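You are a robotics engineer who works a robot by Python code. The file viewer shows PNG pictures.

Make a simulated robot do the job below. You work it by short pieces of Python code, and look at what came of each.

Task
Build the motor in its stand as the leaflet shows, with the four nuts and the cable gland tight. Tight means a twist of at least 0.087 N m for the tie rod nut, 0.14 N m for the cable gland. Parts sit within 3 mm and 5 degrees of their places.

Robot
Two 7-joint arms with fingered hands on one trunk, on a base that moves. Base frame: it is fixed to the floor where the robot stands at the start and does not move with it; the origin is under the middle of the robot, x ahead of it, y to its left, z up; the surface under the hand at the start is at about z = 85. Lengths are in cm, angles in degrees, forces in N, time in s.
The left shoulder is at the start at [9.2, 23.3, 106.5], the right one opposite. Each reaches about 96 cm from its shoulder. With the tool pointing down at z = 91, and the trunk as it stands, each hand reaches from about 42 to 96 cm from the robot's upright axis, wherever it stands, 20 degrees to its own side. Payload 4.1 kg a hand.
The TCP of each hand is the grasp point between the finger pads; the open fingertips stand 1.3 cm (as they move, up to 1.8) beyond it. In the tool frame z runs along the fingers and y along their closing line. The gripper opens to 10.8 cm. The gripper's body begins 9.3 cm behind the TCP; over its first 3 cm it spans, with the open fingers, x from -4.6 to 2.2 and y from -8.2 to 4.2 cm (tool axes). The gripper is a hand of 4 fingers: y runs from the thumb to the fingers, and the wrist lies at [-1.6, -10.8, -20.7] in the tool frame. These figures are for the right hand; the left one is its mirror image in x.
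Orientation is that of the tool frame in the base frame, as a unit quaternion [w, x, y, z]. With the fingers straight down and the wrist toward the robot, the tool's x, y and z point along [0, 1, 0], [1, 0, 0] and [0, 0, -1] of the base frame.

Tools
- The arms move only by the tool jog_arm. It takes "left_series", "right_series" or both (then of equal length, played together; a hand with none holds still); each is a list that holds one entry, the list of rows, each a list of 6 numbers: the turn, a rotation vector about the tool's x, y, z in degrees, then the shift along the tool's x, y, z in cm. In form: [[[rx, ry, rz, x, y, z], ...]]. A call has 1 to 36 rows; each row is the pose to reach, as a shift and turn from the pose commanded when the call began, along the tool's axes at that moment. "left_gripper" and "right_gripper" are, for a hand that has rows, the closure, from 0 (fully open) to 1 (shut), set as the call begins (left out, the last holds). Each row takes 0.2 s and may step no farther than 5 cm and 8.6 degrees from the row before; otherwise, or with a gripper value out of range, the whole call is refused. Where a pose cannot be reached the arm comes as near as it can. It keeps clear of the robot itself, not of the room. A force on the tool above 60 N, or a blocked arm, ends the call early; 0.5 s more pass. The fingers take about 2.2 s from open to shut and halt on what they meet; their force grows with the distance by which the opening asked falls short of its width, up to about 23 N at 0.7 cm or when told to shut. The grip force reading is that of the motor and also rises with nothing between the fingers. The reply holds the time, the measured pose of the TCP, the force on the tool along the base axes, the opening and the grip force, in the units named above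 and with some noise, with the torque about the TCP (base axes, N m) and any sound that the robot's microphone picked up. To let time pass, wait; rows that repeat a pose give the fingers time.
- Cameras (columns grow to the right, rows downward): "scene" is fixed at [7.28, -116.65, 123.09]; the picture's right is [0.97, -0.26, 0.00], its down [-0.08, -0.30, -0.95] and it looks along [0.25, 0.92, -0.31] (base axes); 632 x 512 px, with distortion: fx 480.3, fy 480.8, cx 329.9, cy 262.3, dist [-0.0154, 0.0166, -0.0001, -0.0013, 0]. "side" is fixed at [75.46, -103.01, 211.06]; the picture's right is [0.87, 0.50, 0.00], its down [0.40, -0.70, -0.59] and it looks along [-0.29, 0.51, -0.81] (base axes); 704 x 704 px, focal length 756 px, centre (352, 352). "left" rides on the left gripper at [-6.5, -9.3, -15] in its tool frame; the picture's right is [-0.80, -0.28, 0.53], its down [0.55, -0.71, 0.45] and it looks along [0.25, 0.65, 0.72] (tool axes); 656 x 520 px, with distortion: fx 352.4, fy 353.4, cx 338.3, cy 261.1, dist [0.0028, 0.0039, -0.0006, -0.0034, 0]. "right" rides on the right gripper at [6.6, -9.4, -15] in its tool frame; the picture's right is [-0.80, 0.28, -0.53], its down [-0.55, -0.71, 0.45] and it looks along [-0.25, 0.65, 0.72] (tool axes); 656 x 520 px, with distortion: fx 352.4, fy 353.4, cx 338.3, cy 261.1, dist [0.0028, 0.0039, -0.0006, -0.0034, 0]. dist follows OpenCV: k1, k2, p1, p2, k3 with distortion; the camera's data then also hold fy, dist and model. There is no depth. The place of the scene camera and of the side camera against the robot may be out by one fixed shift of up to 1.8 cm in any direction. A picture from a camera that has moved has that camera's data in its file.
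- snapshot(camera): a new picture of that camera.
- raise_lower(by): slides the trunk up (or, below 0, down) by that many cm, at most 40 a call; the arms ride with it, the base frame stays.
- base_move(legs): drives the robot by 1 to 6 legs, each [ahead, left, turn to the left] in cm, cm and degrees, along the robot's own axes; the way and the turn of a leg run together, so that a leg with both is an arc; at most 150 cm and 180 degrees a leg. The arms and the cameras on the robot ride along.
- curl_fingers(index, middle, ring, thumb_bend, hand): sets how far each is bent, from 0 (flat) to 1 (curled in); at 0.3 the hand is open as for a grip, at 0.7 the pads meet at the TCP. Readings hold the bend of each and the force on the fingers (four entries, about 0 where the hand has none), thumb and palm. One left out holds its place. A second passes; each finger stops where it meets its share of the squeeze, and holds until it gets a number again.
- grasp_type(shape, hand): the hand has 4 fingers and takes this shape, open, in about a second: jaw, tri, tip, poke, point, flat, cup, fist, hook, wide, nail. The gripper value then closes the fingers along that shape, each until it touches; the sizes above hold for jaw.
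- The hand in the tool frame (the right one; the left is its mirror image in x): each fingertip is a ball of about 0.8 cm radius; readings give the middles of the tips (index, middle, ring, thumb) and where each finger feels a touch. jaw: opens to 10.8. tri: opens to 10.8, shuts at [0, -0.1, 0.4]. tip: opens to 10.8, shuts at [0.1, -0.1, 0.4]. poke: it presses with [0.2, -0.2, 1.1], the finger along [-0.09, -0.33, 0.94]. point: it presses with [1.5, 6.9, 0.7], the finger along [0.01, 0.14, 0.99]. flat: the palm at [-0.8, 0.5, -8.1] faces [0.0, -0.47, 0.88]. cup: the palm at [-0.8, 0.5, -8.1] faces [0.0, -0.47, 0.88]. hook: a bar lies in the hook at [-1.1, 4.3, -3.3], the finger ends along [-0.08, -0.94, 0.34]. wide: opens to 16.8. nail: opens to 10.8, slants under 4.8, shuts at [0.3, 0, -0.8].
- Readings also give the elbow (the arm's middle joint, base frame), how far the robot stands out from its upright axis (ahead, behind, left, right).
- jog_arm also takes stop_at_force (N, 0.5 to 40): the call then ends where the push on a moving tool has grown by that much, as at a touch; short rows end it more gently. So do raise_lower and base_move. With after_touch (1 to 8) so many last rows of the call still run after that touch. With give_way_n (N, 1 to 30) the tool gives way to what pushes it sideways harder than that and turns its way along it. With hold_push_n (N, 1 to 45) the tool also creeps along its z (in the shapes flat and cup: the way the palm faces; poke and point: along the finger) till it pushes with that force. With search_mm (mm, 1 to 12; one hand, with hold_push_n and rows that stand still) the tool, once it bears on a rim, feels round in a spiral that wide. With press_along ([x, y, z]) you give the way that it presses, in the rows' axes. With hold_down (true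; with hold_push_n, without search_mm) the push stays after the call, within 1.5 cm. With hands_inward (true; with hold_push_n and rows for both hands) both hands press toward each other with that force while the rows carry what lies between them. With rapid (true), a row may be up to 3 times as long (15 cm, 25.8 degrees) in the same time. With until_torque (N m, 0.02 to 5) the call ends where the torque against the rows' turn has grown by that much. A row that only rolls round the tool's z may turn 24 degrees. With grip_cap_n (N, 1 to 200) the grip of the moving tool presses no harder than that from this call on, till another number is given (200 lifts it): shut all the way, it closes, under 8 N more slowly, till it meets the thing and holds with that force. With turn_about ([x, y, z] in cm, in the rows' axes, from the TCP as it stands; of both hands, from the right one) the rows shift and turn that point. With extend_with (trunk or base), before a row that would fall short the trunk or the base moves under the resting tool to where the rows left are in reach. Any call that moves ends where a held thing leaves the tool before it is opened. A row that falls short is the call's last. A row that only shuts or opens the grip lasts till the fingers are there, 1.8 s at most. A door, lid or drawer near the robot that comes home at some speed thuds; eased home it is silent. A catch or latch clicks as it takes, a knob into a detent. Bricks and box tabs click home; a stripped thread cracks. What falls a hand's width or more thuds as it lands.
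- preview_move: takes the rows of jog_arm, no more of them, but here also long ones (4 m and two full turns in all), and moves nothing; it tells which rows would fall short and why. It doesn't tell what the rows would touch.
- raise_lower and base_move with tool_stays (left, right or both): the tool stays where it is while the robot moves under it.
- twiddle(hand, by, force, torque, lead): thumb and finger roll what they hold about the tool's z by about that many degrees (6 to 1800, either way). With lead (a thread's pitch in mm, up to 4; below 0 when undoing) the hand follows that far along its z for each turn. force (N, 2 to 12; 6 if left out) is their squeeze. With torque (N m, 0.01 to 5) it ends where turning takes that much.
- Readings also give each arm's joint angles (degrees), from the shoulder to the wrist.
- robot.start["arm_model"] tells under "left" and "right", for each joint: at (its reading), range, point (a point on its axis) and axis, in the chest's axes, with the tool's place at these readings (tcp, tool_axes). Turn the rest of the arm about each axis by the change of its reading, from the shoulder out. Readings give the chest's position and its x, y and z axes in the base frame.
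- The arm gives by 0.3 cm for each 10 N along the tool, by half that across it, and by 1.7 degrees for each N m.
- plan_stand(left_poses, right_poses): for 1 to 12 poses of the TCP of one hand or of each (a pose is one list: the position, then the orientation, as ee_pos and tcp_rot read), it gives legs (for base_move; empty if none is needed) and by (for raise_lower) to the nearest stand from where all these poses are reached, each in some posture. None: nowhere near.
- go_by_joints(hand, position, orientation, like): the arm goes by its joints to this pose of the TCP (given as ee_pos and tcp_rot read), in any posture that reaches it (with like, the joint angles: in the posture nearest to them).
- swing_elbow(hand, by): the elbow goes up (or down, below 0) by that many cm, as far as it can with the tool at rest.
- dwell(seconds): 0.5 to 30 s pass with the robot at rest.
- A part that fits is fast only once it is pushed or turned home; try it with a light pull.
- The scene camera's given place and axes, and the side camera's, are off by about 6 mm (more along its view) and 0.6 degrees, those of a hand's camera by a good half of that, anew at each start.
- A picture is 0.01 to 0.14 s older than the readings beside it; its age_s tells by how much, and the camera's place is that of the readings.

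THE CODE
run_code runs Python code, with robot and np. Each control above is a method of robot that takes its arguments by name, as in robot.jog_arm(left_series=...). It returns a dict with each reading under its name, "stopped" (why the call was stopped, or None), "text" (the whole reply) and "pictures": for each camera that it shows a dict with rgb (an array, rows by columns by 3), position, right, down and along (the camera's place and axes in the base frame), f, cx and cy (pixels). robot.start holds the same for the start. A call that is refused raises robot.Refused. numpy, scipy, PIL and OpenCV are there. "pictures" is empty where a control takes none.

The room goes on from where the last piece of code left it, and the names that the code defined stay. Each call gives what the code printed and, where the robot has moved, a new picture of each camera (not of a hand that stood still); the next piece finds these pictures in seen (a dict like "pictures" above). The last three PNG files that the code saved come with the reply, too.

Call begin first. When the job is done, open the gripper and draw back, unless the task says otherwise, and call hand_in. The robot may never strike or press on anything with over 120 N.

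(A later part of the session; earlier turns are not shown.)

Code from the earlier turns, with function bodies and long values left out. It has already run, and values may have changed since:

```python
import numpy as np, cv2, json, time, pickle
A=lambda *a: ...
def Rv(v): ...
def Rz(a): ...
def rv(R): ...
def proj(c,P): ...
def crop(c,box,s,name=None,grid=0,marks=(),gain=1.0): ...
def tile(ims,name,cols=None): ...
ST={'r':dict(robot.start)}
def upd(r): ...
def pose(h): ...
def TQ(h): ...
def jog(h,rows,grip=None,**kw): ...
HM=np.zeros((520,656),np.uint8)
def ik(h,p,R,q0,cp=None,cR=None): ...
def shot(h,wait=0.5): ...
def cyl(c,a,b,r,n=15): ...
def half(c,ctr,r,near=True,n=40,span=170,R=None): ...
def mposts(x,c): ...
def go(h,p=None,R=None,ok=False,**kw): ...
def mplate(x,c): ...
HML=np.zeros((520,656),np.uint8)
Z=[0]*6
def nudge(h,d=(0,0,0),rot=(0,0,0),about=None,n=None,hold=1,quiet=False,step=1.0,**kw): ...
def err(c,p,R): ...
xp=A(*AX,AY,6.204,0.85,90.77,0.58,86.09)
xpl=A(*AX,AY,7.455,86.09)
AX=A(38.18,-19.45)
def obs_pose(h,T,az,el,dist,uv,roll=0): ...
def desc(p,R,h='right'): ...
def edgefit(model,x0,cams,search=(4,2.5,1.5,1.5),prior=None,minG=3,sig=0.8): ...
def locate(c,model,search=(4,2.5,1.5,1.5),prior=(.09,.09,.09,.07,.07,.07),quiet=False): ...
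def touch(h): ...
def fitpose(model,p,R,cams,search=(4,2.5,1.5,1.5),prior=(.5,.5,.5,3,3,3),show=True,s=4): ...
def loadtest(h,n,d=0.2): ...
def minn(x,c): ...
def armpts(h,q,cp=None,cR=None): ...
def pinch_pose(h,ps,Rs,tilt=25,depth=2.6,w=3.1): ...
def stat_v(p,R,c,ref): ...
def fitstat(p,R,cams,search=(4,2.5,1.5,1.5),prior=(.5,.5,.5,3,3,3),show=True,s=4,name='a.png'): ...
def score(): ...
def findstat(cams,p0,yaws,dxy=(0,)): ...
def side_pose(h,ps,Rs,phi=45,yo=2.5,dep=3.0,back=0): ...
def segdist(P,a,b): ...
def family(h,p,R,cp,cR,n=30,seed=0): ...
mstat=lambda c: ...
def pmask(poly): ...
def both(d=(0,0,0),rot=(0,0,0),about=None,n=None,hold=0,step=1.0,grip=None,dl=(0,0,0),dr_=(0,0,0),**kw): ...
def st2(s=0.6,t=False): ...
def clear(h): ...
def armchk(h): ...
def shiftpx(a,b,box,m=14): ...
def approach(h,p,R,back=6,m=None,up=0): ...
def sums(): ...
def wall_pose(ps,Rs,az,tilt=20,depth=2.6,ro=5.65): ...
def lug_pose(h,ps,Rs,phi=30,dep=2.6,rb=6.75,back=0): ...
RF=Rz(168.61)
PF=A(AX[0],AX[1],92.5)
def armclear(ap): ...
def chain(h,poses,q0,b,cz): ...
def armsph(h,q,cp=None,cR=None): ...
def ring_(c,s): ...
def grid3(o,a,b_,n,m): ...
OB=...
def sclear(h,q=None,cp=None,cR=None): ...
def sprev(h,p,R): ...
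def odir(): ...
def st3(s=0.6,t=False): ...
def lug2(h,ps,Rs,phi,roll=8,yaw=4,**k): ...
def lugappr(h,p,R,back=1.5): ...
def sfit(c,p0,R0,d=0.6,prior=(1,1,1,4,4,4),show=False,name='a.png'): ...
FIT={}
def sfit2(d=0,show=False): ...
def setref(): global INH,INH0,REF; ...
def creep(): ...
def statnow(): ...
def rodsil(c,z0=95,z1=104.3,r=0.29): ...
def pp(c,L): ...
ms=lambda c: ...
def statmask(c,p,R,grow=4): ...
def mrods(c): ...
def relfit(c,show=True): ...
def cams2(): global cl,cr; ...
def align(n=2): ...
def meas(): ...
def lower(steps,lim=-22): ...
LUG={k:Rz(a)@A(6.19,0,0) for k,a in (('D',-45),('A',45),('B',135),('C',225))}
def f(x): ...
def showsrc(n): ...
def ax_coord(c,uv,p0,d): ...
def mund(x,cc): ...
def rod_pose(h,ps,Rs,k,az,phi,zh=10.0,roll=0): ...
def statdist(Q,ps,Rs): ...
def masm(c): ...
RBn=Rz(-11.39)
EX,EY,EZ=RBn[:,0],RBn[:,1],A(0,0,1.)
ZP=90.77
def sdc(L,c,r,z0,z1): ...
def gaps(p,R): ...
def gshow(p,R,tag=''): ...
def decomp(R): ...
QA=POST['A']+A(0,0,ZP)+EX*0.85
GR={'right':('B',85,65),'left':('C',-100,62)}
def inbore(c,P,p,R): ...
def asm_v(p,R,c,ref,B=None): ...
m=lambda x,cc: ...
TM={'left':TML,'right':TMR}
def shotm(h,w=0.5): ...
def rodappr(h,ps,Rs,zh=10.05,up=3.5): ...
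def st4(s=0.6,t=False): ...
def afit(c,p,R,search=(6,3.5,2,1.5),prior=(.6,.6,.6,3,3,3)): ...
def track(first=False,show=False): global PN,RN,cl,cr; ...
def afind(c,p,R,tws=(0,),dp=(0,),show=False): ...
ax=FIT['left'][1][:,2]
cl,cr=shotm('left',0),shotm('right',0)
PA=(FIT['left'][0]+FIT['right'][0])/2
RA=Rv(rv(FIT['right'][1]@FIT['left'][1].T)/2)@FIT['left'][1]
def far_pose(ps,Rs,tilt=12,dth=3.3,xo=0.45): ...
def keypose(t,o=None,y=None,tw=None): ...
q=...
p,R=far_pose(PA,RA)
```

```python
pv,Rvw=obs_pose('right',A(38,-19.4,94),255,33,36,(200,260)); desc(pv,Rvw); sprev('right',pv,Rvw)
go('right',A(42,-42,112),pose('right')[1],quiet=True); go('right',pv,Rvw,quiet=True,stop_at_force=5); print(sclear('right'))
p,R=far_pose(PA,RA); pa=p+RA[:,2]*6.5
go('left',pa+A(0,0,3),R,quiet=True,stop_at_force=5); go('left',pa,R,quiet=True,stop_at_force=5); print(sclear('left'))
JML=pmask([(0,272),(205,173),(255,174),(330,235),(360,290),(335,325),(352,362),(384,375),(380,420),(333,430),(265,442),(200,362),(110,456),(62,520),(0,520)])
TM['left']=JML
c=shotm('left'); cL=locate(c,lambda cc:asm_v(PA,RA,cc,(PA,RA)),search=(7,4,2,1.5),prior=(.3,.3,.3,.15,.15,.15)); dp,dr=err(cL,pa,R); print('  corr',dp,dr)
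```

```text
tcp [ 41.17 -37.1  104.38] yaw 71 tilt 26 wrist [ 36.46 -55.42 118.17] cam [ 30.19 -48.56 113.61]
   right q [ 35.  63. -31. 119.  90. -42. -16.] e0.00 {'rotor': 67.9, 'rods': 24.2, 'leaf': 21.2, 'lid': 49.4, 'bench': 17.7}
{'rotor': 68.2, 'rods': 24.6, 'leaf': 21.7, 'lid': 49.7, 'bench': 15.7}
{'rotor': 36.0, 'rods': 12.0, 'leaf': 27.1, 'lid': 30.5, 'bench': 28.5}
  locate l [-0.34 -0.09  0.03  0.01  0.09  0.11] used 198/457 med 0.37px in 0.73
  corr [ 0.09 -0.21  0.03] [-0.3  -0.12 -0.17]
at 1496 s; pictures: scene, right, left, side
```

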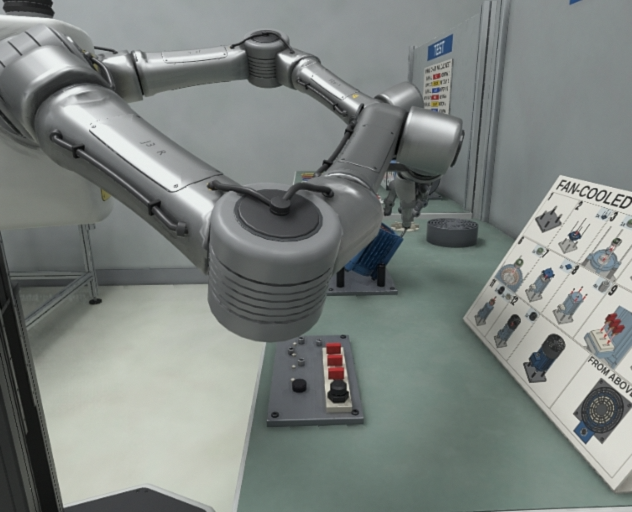

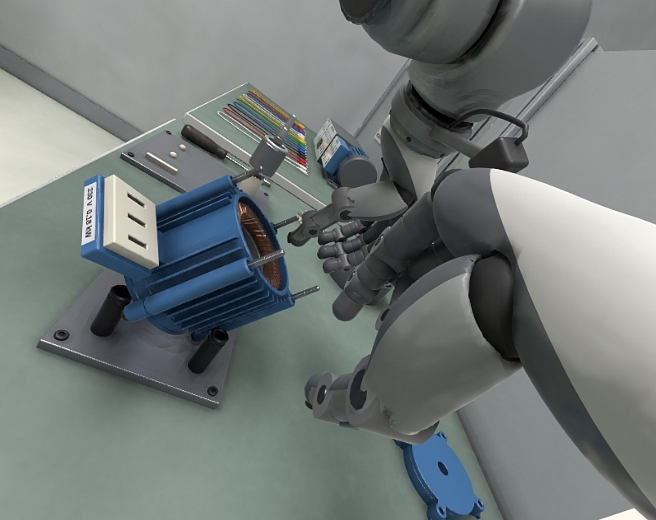

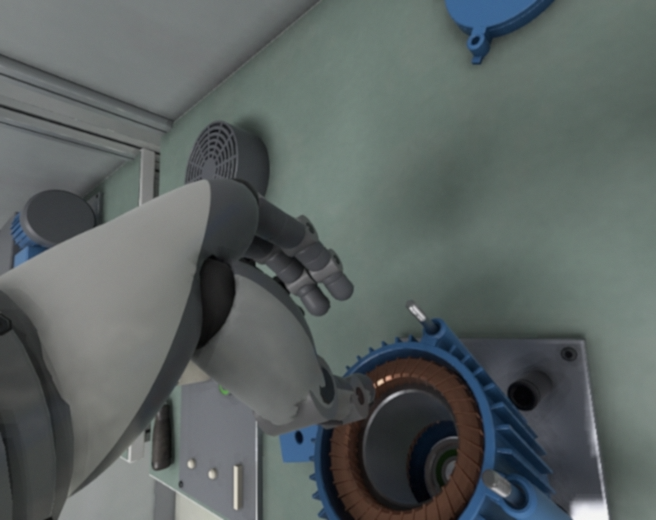

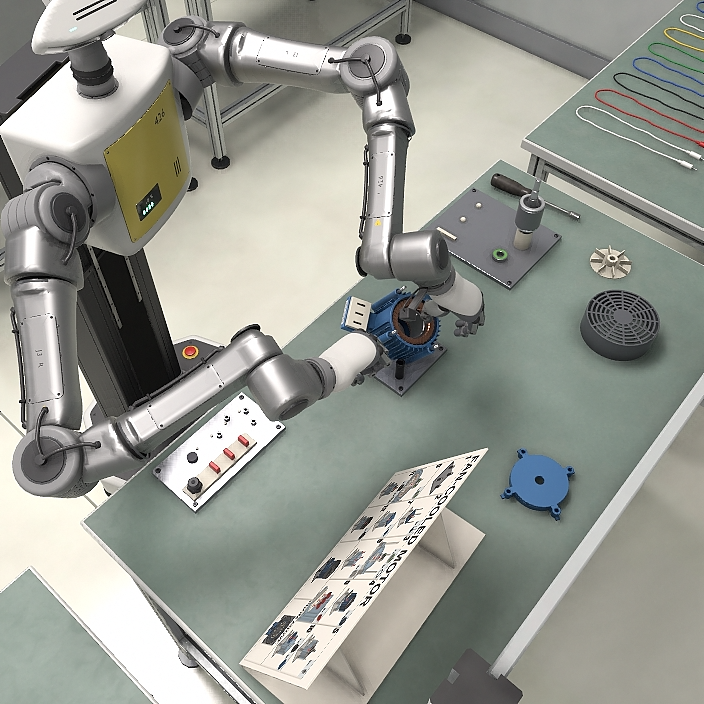

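```python
nudge('right',(-1.5,-5,-1),quiet=True)
nudge('left',dp,dr,quiet=True)
nudge('left',-RA[:,2]*6.5,step=0.5,stop_at_force=3); touch('left'); print(sclear('left'))
def ext(p,R,tws=(0,),show=True):
    global cr
    c=shot('right',0); c['mask']=HM; c['vpos']=c['position'].copy(); cr=c
    m=lambda cc:[a for i,a in enumerate(mposts(xp,cc)) if i%5 in (0,1) and i//5 in (2,3)]+[mplate(xpl,cc)[i] for i in (1,2)]
    c2=dict(c); c2['mask']=np.maximum(HM,statmask(c,p,R)); cL=locate(c2,m,search=(6,4,2,1.5),prior=(.25,.25,.25,.12,.12,.12),quiet=True); cL['mask']=HM; cL['vpos']=c['vpos']
    mod=lambda x,cc,p,R: ext_m(p+x[:3],Rv(x[3:6])@R,cc,(p,R))
    best=[]
    for tw in tws:
        R0=R@Rz(tw); x,inf=edgefit(lambda x,cc:mod(x,cc,p,R0),np.zeros(6),[cL],search=(8,5,3,1.5,1.5),prior=[1,1,1,5,5,8]); ST['inf']=inf; best.append((score(),p+x[:3],Rv(x[3:6])@R0))
    _,a,b_=max(best,key=lambda a:a[0]); x,inf=edgefit(lambda x,cc:mod(x,cc,a,b_),np.zeros(6),[cL],search=(2.5,1.5),prior=[1,1,1,5,5,8]); a,b_=a+x[:3],Rv(x[3:6])@b_
    tv,tw=decomp(b_); print('   ext bottom',((a-b_[:,2]*1.7-A(*AX,ZP))@RBn).round(2),'tilt',tv[:2].round(1),'tw %.1f'%tw,inf,'camshift',(cL['position']-c['position']).round(2))
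    if show:
        u=proj(cL,a+b_[:,2]*2); crop(cL,(u[0]-140,u[1]-130,u[0]+160,u[1]+130),3.6,'a.png',gain=1.6,marks=[proj(cL,s_) for s_,_ in ext_m(a,b_,cL,(a,b_))]+[(proj(cL,s_),(0,255,0)) for s_,_ in m(cL)])
    return a,b_
def ext_m(p,R,c,ref):
    out=stat_v(p,R,c,ref); v=ref[1].T@(c.get('vpos',c['position'])-ref[0])
    for k,L in LUG.items():
        if (v-L)[:2]@L[:2]>0: out+=cyl(c,p+R@(L+A(0,0,9.3)),p+R@(L+A(0,0,11.4)),0.29,6)+[half(c,p+R@(L+A(0,0,-1.7)),0.72,True,10,140,R)]
    return out
a,b_=ext(PA,RA); gshow(a,b_)
```

```text
[l] t=1502 p=[ 44.09 -18.63  94.9 ] yaw=22.2 tilt=22.2 F=[ 0.7  0.  -1. ] T=[ 0.   -0.06  0.02] w=4.62 g=0.0 ff=[0.1, 0.1, 0.0, 0.1, 0.0, 0.1]  
  touch [] tips [[-0.78, 3.01, 0.44], [0.27, -3.1, 0.15]]
{'rotor': 34.2, 'rods': 6.1, 'leaf': 27.2, 'lid': 25.8, 'bench': 23.2}
   ext bottom [-1.7  -0.14 -0.51] tilt [ 0.4 30.9] tw 33.0 used 373/418 med 0.27px in 0.77 camshift [-0.05 -0.02  0.06]
 A:d0.48 D:d0.53 B:w-0.02 C:w0.19 | headB [-1.11  2.96 -3.99] C [-5.18  1.54 -1.5 ] A [ 1.33 -1.81 -0.25]
at 1502 s; pictures: scene, right, left, side, a.png
```

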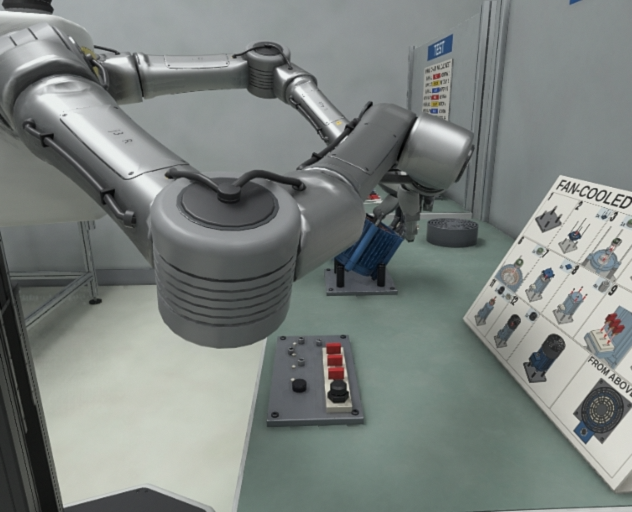

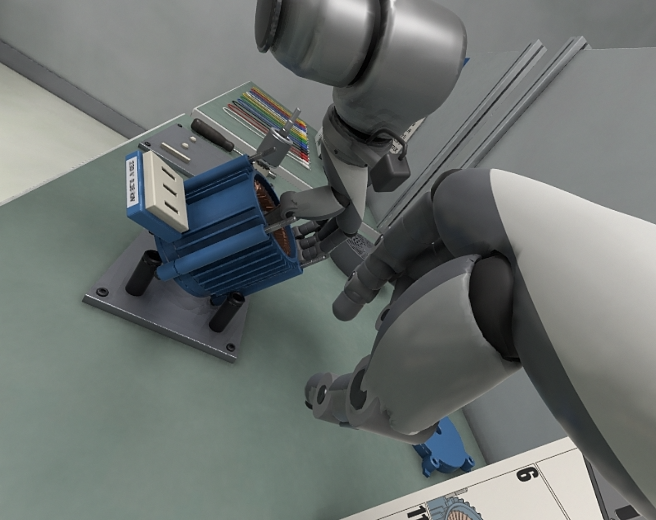

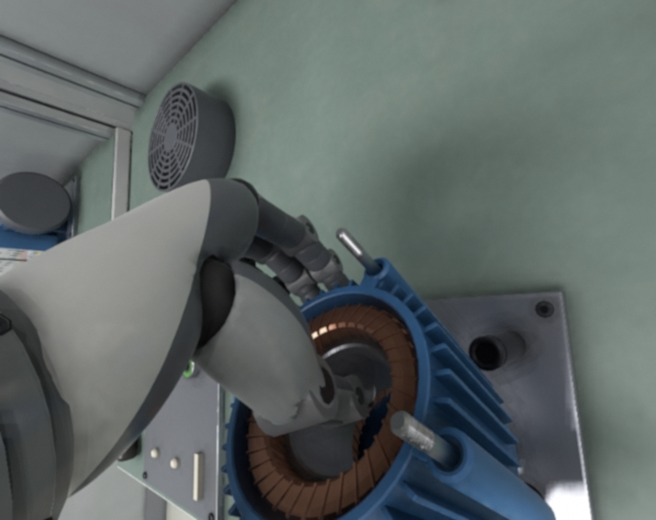

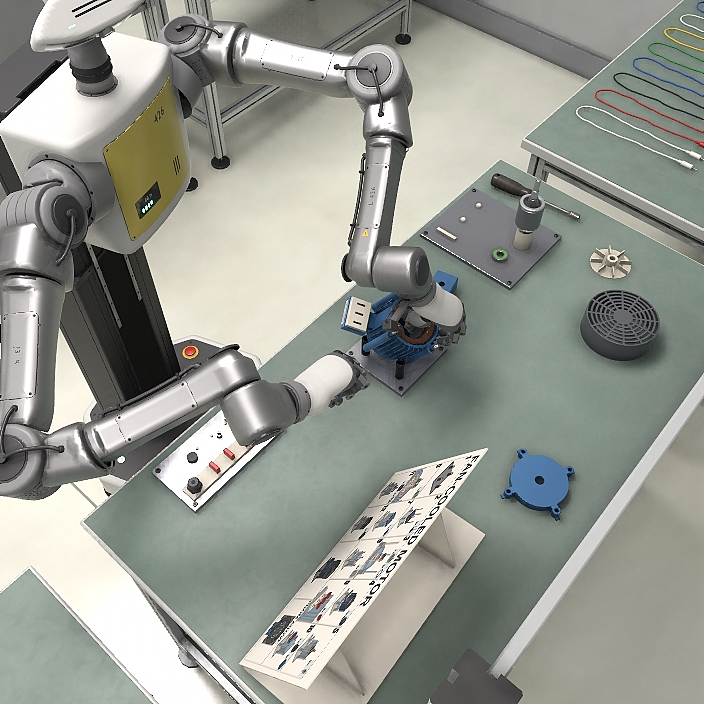

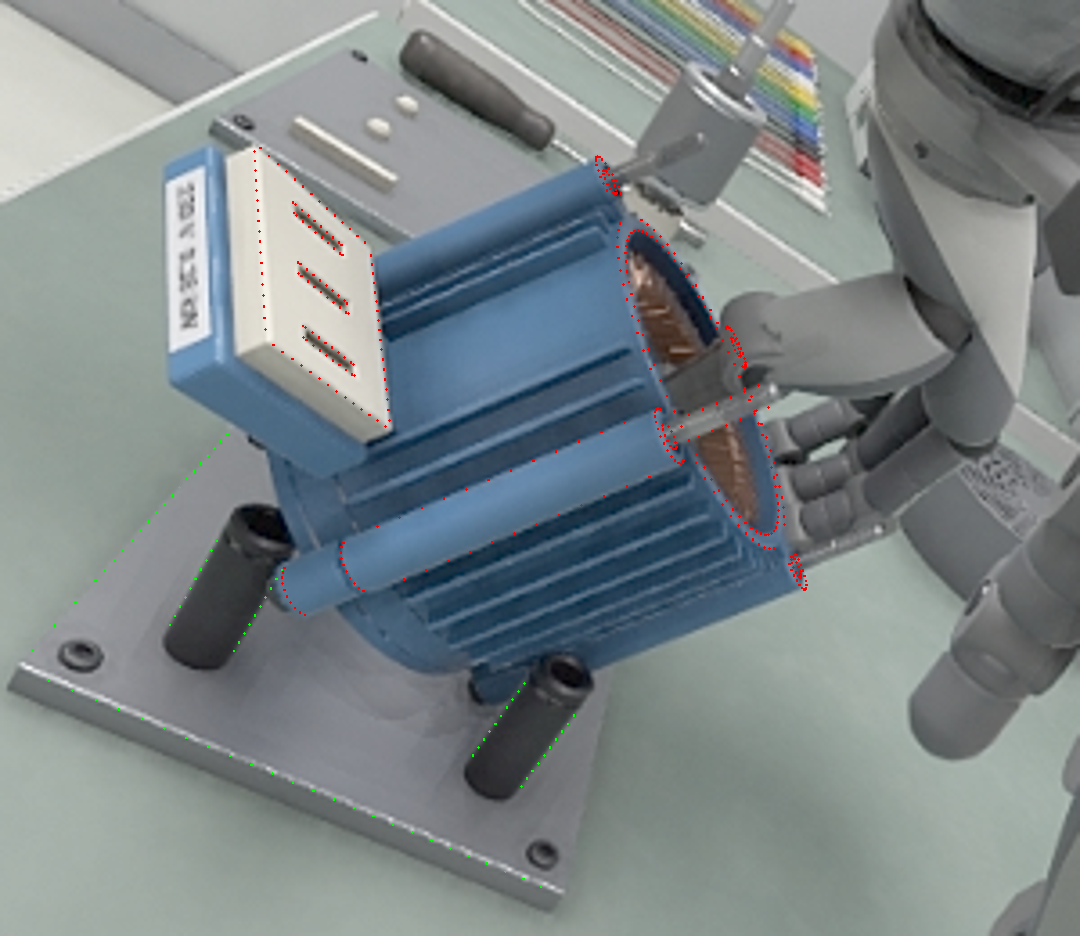

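```python
def st1(h='left',s=0.5,t=False):
    r=upd(robot.dwell(seconds=s)); f_=A(r[h+'_mean force']); p,R=pose(h); T=A(r[h+'_fingertips'])
    print('  ',h[0],'F',(f_@RBn).round(1),'tool',(f_@R).round(1),'T',(TQ(h)@RBn).round(2),'ff',A(r[h+'_finger forces'])[[0,1,2,4,5]],'y',T[:,1])
    if t: touch(h)
    return f_
jog('left',[Z]*10,grip=1.0,grip_cap_n=200); f_=st1(t=True)
nudge('left',f_*0.02,quiet=True); f_=st1()
PN,RN=ext(a,b_,show=False)
def gripok(h='left'):
    ff=A(ST['r'][h+'_finger forces']); return ff[:3].sum()>10 and ff[4]>4 and not ST['r']['stopped']
assert gripok()
QE=QA+EZ*0.4
for k in range(6):
    nudge('left',rot=-EY*1.0,about=QE,n=3,hold=0,quiet=True); assert not ST['r']['stopped']; f_=st1(); assert gripok() and np.linalg.norm(f_)<24
PN,RN=ext(PN,RN); gshow(PN,RN)
```

```text
l F [ 0.1  3.  -0.1] tool [2.5 1.7 0.5] T [-0.06  0.04 -0.06] ff [12.2  5.6  3.8 19.8  0. ] y [ 1.89  2.13  1.6  -2.  ]
  touch [' [[-0.8, 1.38, 0.25], [0.89, 1.54, 0.19], [2.52, 1.37, -0.01], [-0.02, -1.41, 0.35]]'] tips [[-0.91, 1.89, 0.38], [0.05, -2.0, 0.21]]
   l F [-0.5  3.  -0.1] tool [2.7 1.3 0.7] T [-0.1   0.05 -0.06] ff [12.2  5.7  3.8 19.7  0. ] y [ 1.89  2.13  1.6  -2.  ]
   ext bottom [-1.75 -0.11 -0.52] tilt [ 0.2 31.1] tw 33.3 used 368/418 med 0.29px in 0.76 camshift [-0.05 -0.01  0.06]
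   l F [ 4.2  1.7 -2.2] tool [-1.2  4.8  0.8] T [-0.13  0.11 -0.1 ] ff [14.7  5.7  4.5 18.6  0. ] y [ 1.89  2.11  1.81 -1.95]
   l F [ 5.7  1.1 -4.7] tool [-3.1  6.3  2.6] T [-0.1   0.09 -0.13] ff [14.   7.   4.4 17.9  0. ] y [ 2.    2.16  1.79 -1.77]
   l F [ 5.8  2.  -7.5] tool [-3.   7.4  5.5] T [-0.13  0.12 -0.08] ff [14.4  7.   4.7 16.2  0. ] y [ 1.91  2.16  1.94 -1.8 ]
   l F [ 5.8  2.8 -9.7] tool [-2.9  8.1  7.8] T [-0.07  0.14 -0.03] ff [15.   7.7  4.2 16.1  0. ] y [ 2.1   2.25  1.83 -1.8 ]
   l F [ 8.1  3.6 -9.9] tool [-3.3 10.4  7.6] T [-0.04  0.1  -0.03] ff [16.2  7.6  4.2 15.3  0.1] y [ 2.1   2.25  1.83 -1.8 ]
   l F [ 6.9  5.  -9. ] tool [-1.4  9.8  7.4] T [-0.07  0.13 -0.08] ff [16.2  7.2  4.6 15.9  0.1] y [ 2.1   2.25  1.83 -1.8 ]
   ext bottom [-1.47 -0.24 -0.44] tilt [ 0.7 27.4] tw 34.0 used 365/418 med 0.29px in 0.73 camshift [-0.05  0.02  0.04]
 A:d0.50 D: B:w-0.08 C:w0.27 | headB [-0.65  2.98 -3.63] C [-4.98  1.47 -1.3 ] A [ 1.65 -1.93 -0.35]
at 1517 s; pictures: scene, left, side, a.png
```

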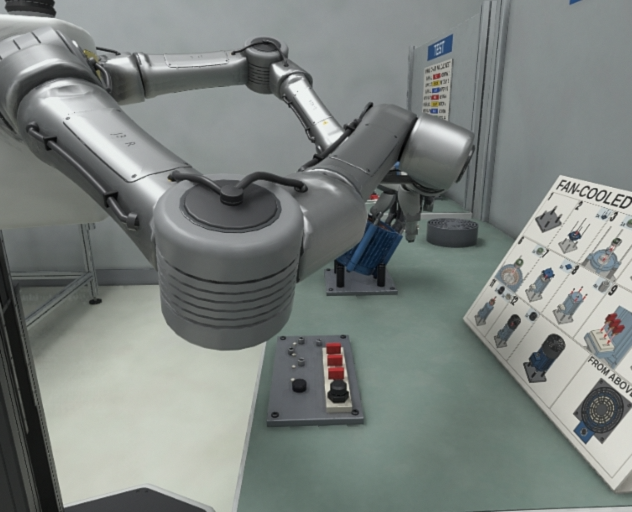

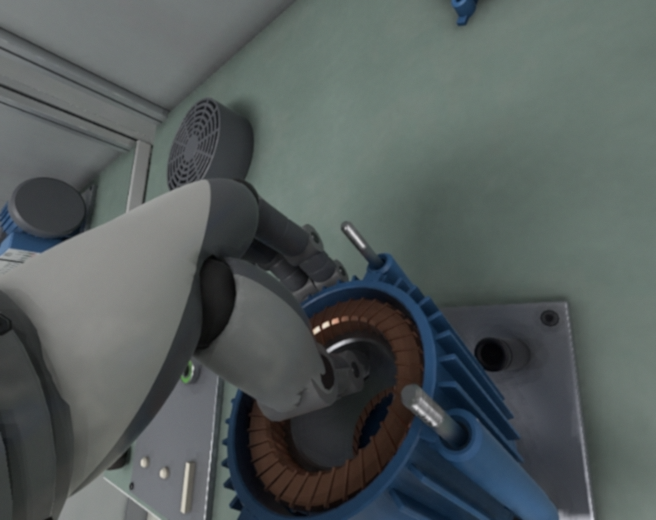

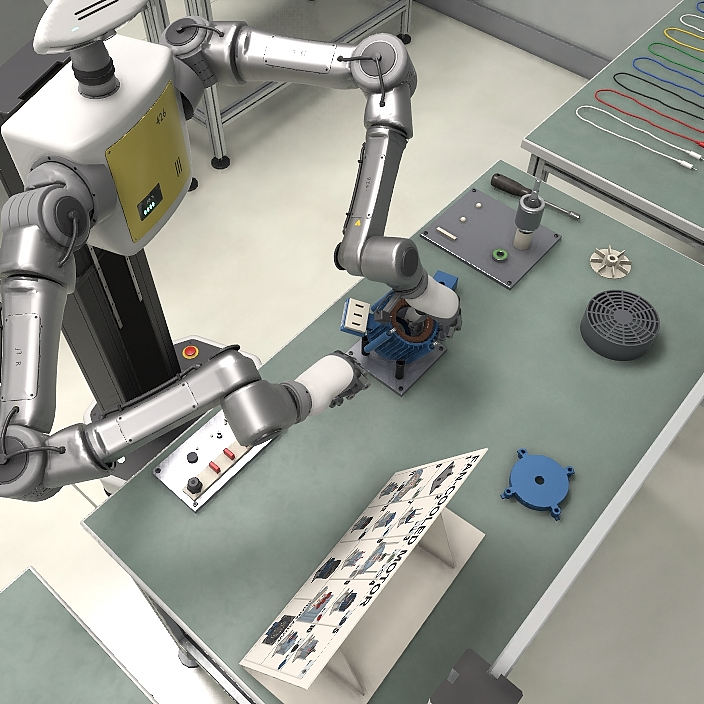

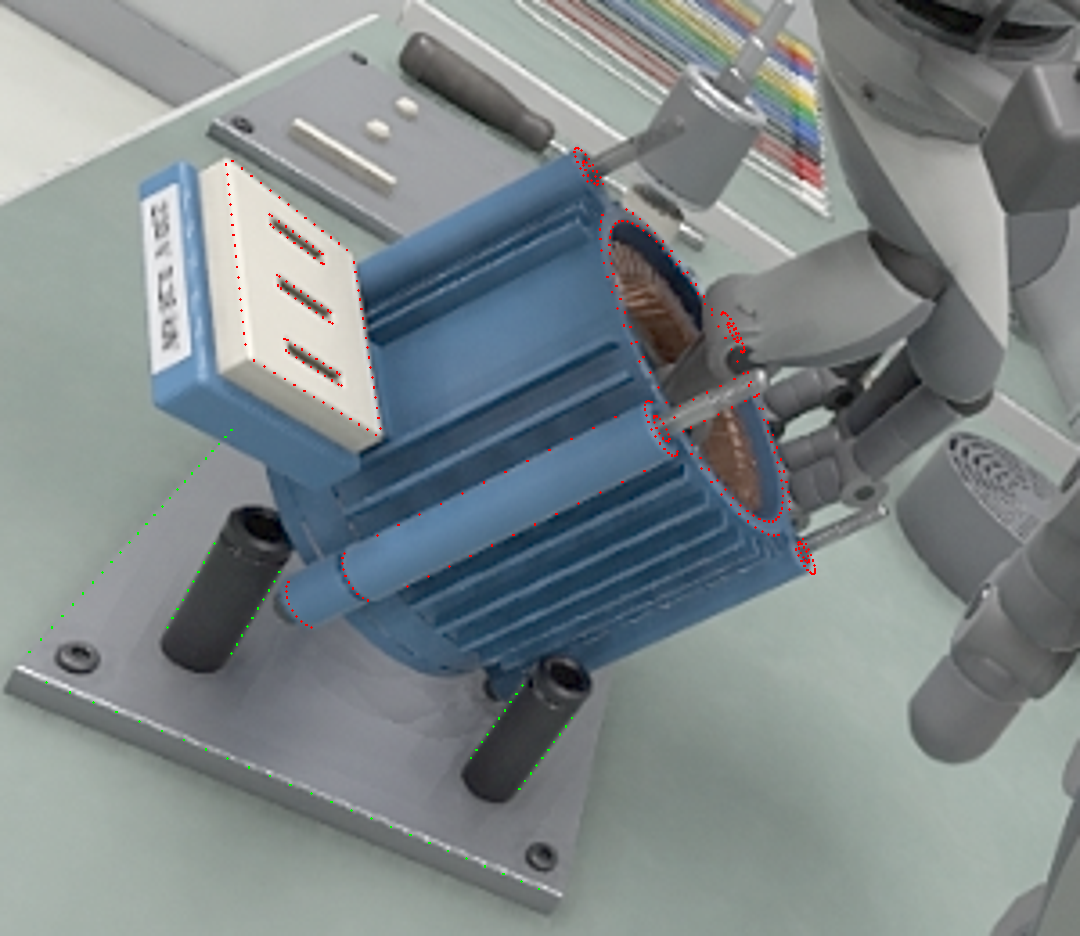

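```python
def inhand():
    c=shotm('left',0); p,R,inf=afit(c,PN,RN,search=(8,5,3,1.5,1.5),prior=(.5,.5,.5,1.5,1.5,1.5)); T=(A(ST['r']['left_fingertips'])@c['tR'].T+c['tp']-p)@R
    print('   tips in stator: depth',(8.73-T[:,2]).round(2),'tang',T[:,1].round(2),inf[-12:])
inhand()
for k in range(6):
    t=decomp(RN)[0][1]
    nudge('left',-(Rv(EY*t)@EX)*0.07,rot=-EY*1.5,about=QE,n=4,hold=0,quiet=True); assert not ST['r']['stopped']; f_=st1(); assert gripok() and np.linalg.norm(f_)<24
    Q=Rv(-EY*1.5); PN,RN=QE+Q@(PN-QE),Q@RN
    if k%2: PN,RN=ext(PN,RN); gshow(PN,RN)
inhand()
```

```text
tips in stator: depth [2.37 2.3  2.18 3.17] tang [ 1.14 -0.6  -2.42  0.15] 34px in 0.78
   l F [ 9.   4.8 -8.9] tool [-2.5 11.4  7. ] T [-0.09  0.13 -0.03] ff [16.1  7.5  4.4 15.3  0. ] y [ 2.1   2.18  1.83 -1.8 ]
   l F [ 9.6  5.  -7.8] tool [-2.2 11.6  6.2] T [-0.11  0.13 -0.11] ff [16.4  7.9  4.6 15.6  0. ] y [ 2.13  2.18  1.83 -1.8 ]
   ext bottom [-1.4  -0.22 -0.32] tilt [ 0.7 23.7] tw 34.3 used 361/418 med 0.26px in 0.75 camshift [-0.04  0.02  0.03]
 A:d0.51 D: B:w0.05 C:w0.37 | headB [-0.38  3.03 -3.18] C [-4.88  1.49 -1.11] A [ 1.74 -1.92 -0.33]
   l F [ 9.9  5.4 -7. ] tool [-1.8 11.9  5.7] T [-0.13  0.12 -0.03] ff [16.6  7.8  4.4 15.2  0. ] y [ 2.03  2.18  1.83 -1.8 ]
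   l F [10.1  6.1 -5.9] tool [-1.1 12.2  4.9] T [-0.07  0.13 -0.06] ff [17.4  7.7  4.5 16.1  0. ] y [ 2.07  2.18  1.83 -1.8 ]
   ext bottom [-1.43 -0.09 -0.2 ] tilt [ 0.6 20.1] tw 34.9 used 362/418 med 0.31px in 0.77 camshift [-0.04  0.02  0.04]
 A:d0.49 D:d0.58 B:w0.30 C:w0.45 | headB [-0.23  3.22 -2.72] C [-4.92  1.63 -0.91] A [ 1.77 -1.81 -0.3 ]
   l F [ 9.2  5.9 -5.8] tool [-0.8 11.2  5.2] T [-0.06  0.08 -0.02] ff [16.9  7.5  4.6 16.1  0. ] y [ 2.07  2.18  1.64 -1.8 ]
   l F [ 9.4  6.6 -5. ] tool [-0.2 11.6  4.7] T [-0.08  0.09 -0.04] ff [16.9  7.4  4.7 16.   0.1] y [ 2.07  2.18  1.64 -1.8 ]
   ext bottom [-1.42 -0.12 -0.07] tilt [ 0.4 16.7] tw 35.2 used 376/418 med 0.28px in 0.77 camshift [-0.04  0.03  0.03]
 A:d0.51 D:d0.57 B:w0.58 C: | headB [-0.08  3.22 -2.25] C [-4.91  1.61 -0.74] A [ 1.82 -1.84 -0.22]
   tips in stator: depth [2.37 2.32 2.23 3.09] tang [ 1.2  -0.67 -2.42  0.12] 39px in 0.71
at 1527 s; pictures: scene, left, side, a.png
```

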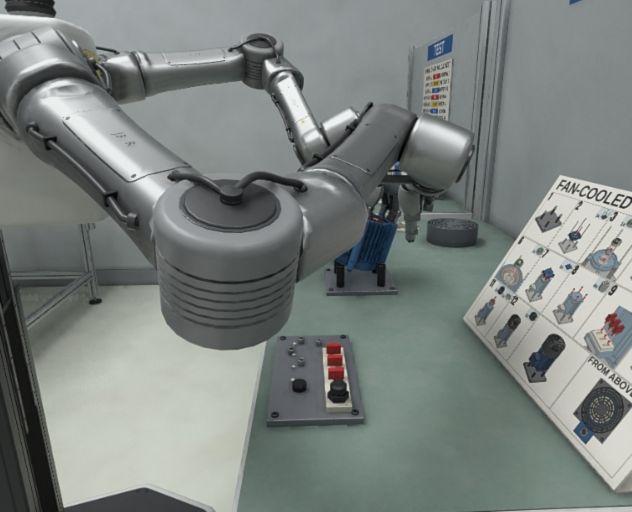

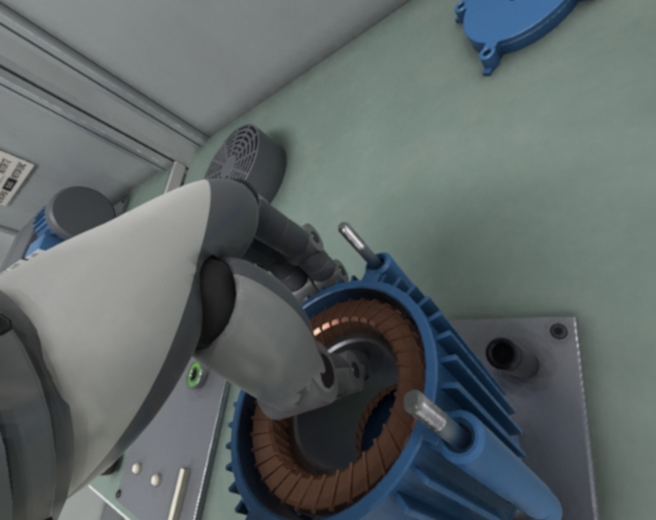

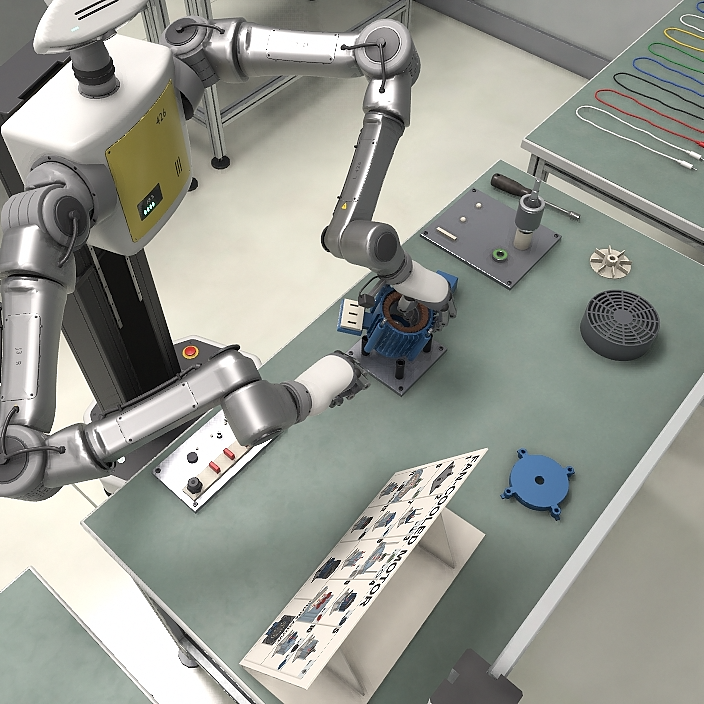

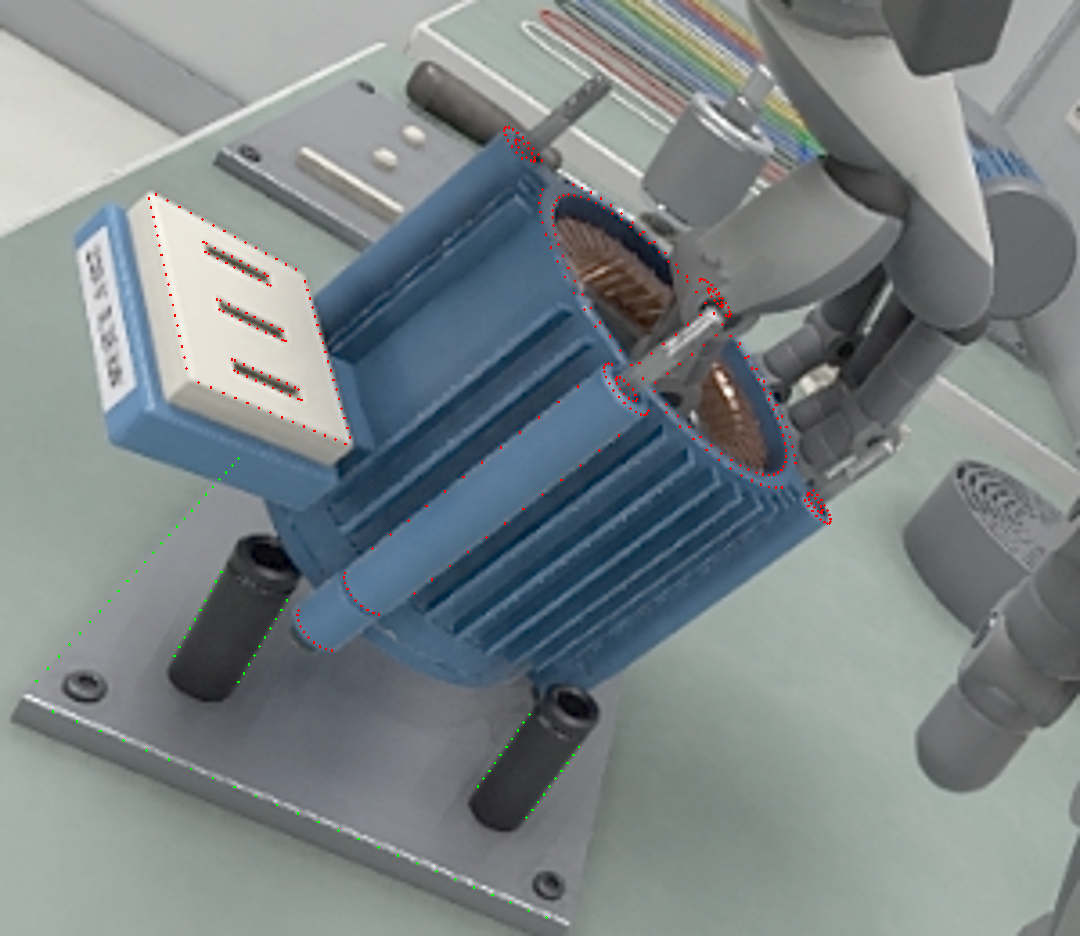

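```python
for k in range(10):
    t=decomp(RN)[0][1]
    if t<3: break
    nudge('left',-(Rv(EY*t)@EX)*0.05,rot=-EY*1.5,about=QE,n=4,hold=0,quiet=True); assert not ST['r']['stopped']; f_=st1(); assert gripok() and np.linalg.norm(f_)<24
    Q=Rv(-EY*1.7); PN,RN=QE+Q@(PN-QE),Q@RN
    if k%2 or t<7: PN,RN=ext(PN,RN); gshow(PN,RN)
inhand()
```

```text
l F [ 9.1  6.5 -4.7] tool [-0.  11.1  4.7] T [-0.06  0.04 -0.05] ff [16.6  7.3  4.6 16.   0. ] y [ 2.07  2.18  1.64 -1.8 ]
   l F [ 9.8  7.4 -3.5] tool [ 0.5 12.2  3.9] T [-0.07  0.08 -0.03] ff [16.8  7.5  5.4 15.6  0.1] y [ 2.07  2.18  1.82 -1.8 ]
   ext bottom [-1.4  -0.11  0.05] tilt [ 0.3 13.1] tw 35.2 used 377/418 med 0.25px in 0.77 camshift [-0.03  0.03  0.03]
 A:d0.51 D:d0.55 B: C: | headB [ 0.06  3.22 -1.76] C [-4.85  1.61 -0.58] A [ 1.85 -1.83 -0.16]
   l F [ 9.   5.6 -3.5] tool [-0.6 10.5  3.9] T [-0.01  0.02 -0.05] ff [16.   7.   4.6 15.6  0. ] y [ 2.02  2.16  1.82 -1.8 ]
   l F [ 8.   6.4 -3.1] tool [ 0.7 10.   3.9] T [-0.02  0.06  0.15] ff [17.2  6.6  3.8 16.   0. ] y [ 2.02  2.16  1.75 -1.8 ]
   ext bottom [-1.41 -0.08  0.19] tilt [0.3 9.4] tw 35.1 used 373/418 med 0.28px in 0.77 camshift [-0.02  0.02  0.03]
 A:d0.51 D:d0.56 B: C: | headB [ 0.16  3.24 -1.24] C [-4.8   1.64 -0.38] A [ 1.85 -1.8  -0.09]
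   l F [ 9.2  6.4 -1.4] tool [ 0.2 11.1  2.4] T [-0.02 -0.02  0.02] ff [17.1  6.9  4.3 15.9  0. ] y [ 2.02  2.16  1.75 -1.8 ]
   l F [ 8.2  6.1 -1. ] tool [ 0.5 10.   2.1] T [-0.07  0.02  0.02] ff [16.3  6.4  4.7 16.3  0. ] y [ 2.02  2.05  1.75 -1.83]
   ext bottom [-1.37 -0.15  0.35] tilt [0.2 5.6] tw 34.6 used 373/418 med 0.24px in 0.81 camshift [-0.02  0.02  0.03]
 A:d0.54 D:d0.58 B: C: | headB [ 0.27  3.11 -0.67] C [-4.68  1.56 -0.16] A [ 1.85 -1.86  0.01]
   l F [ 8.3  6.2 -0.1] tool [ 0.7 10.2  1.5] T [-0.09  0.01 -0.04] ff [16.2  6.3  4.8 15.9  0. ] y [ 1.97  2.05  1.75 -1.91]
   ext bottom [-1.4  -0.14  0.4 ] tilt [0.2 4.1] tw 34.9 used 371/418 med 0.23px in 0.80 camshift [-0.03  0.03  0.03]
 A:d0.54 D:d0.57 B: C: | headB [ 0.27  3.15 -0.47] C [-4.73  1.58 -0.09] A [ 1.86 -1.85  0.03]
   l F [7.7 7.1 0.1] tool [ 1.7 10.2  1.5] T [-0.09  0.03 -0.02] ff [16.4  6.4  4.5 15.8  0.1] y [ 1.97  2.05  1.75 -1.91]
   ext bottom [-1.41 -0.16  0.49] tilt [0.1 2.1] tw 34.7 used 375/418 med 0.25px in 0.77 camshift [-0.03  0.02  0.04]
 A:d0.56 D:d0.58 B: C: | headB [ 0.28  3.11 -0.16] C [-4.7   1.55  0.04] A [ 1.84 -1.88  0.09]
   tips in stator: depth [2.5  2.42 2.13 3.  ] tang [ 1.06 -0.74 -2.48 -0.02] 39px in 0.67
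at 1542 s; pictures: scene, left, side, a.png
```

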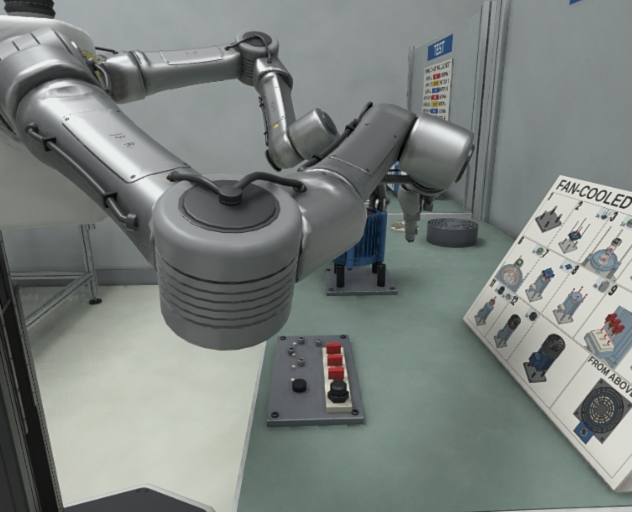

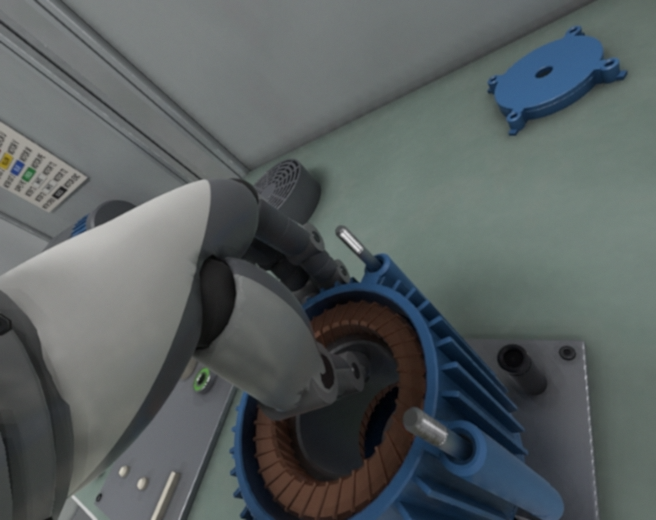

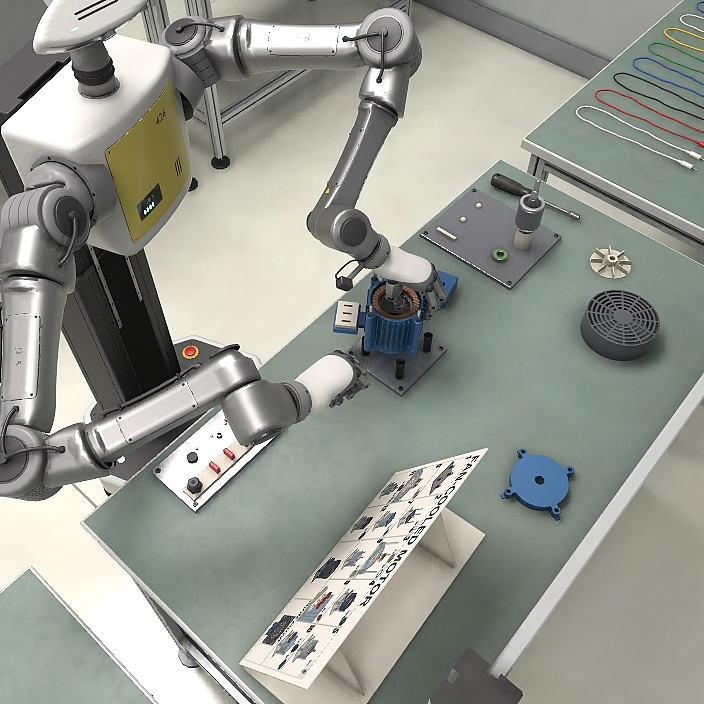

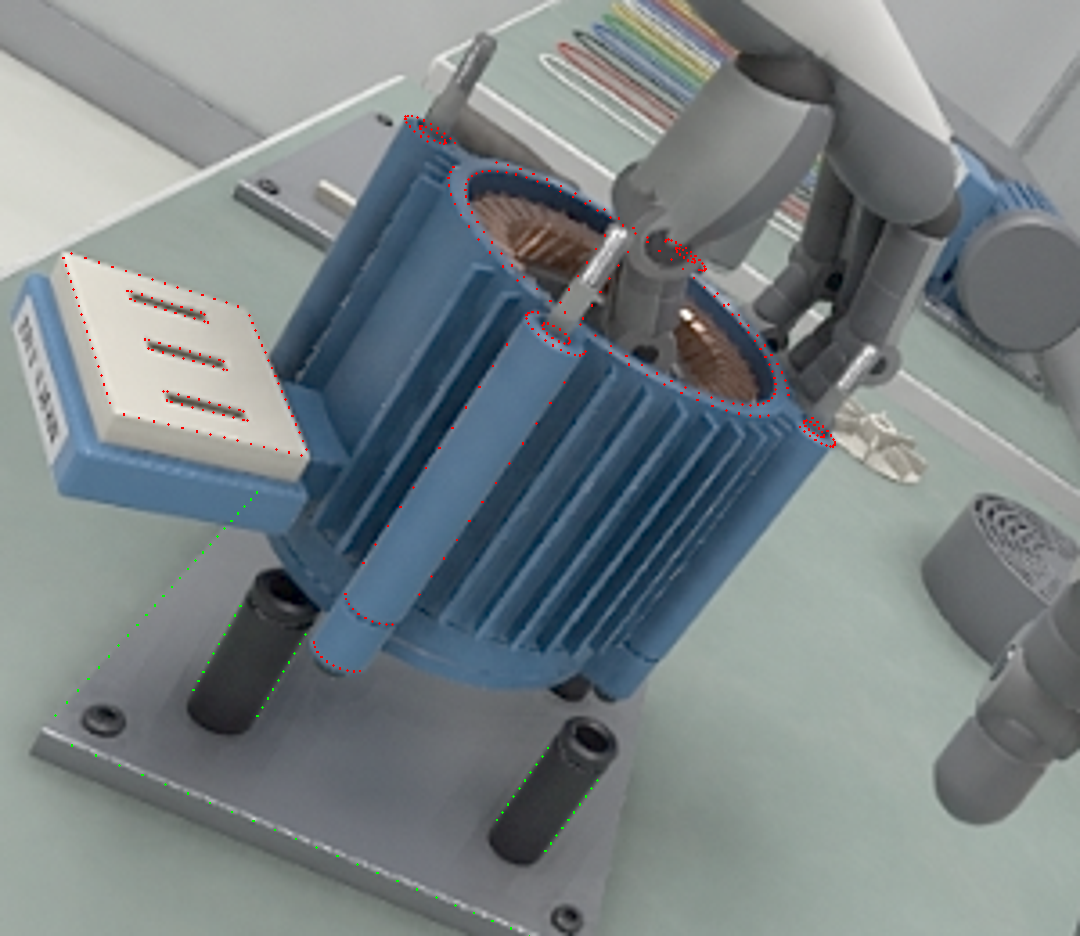

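```python
st1(); PN,RN=ext(PN,RN); gshow(PN,RN); inhand(); print(pose('left')); print(RBn)
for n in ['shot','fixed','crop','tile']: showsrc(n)
```

```text
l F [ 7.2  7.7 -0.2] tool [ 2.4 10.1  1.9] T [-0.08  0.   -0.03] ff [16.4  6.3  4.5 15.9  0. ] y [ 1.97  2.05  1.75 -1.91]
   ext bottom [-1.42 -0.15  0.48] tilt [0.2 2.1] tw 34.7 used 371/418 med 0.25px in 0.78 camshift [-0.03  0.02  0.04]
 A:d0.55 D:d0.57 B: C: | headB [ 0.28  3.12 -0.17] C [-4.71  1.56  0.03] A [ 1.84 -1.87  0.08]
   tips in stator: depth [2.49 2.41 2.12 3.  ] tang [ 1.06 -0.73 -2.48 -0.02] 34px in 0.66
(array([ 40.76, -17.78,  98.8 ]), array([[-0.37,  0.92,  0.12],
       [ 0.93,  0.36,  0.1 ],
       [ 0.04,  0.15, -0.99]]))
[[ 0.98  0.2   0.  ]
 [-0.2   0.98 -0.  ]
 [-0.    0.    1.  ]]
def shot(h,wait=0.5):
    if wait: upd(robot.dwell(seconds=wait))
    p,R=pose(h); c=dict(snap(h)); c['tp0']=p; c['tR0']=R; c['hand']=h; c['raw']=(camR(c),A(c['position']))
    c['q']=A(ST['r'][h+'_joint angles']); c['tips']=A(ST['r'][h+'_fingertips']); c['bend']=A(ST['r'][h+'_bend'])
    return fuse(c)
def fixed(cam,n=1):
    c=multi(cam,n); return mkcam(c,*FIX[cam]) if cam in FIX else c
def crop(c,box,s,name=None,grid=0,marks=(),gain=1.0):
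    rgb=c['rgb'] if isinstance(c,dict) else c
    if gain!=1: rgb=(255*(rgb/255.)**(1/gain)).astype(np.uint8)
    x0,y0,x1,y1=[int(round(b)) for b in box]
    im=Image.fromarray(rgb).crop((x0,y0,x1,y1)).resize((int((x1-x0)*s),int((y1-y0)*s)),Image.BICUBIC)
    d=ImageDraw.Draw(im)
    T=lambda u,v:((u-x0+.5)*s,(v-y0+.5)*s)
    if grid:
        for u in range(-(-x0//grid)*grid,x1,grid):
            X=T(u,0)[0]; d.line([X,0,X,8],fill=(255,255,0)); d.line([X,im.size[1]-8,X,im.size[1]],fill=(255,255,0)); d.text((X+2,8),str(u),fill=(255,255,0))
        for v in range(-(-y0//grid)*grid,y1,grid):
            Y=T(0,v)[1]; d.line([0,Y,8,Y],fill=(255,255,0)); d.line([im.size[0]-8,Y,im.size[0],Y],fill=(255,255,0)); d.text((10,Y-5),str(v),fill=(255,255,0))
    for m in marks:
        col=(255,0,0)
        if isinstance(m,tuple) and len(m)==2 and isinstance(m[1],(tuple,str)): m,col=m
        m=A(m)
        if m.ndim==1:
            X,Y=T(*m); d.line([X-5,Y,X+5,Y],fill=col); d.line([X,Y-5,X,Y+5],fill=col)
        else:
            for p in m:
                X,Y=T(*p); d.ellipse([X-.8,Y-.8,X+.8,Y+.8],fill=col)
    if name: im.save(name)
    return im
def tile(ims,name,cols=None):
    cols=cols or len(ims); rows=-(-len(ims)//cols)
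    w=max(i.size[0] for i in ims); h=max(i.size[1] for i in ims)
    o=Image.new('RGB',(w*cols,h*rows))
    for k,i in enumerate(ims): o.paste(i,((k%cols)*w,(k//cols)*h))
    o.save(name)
at 1542 s; pictures: scene, side, a.png
```

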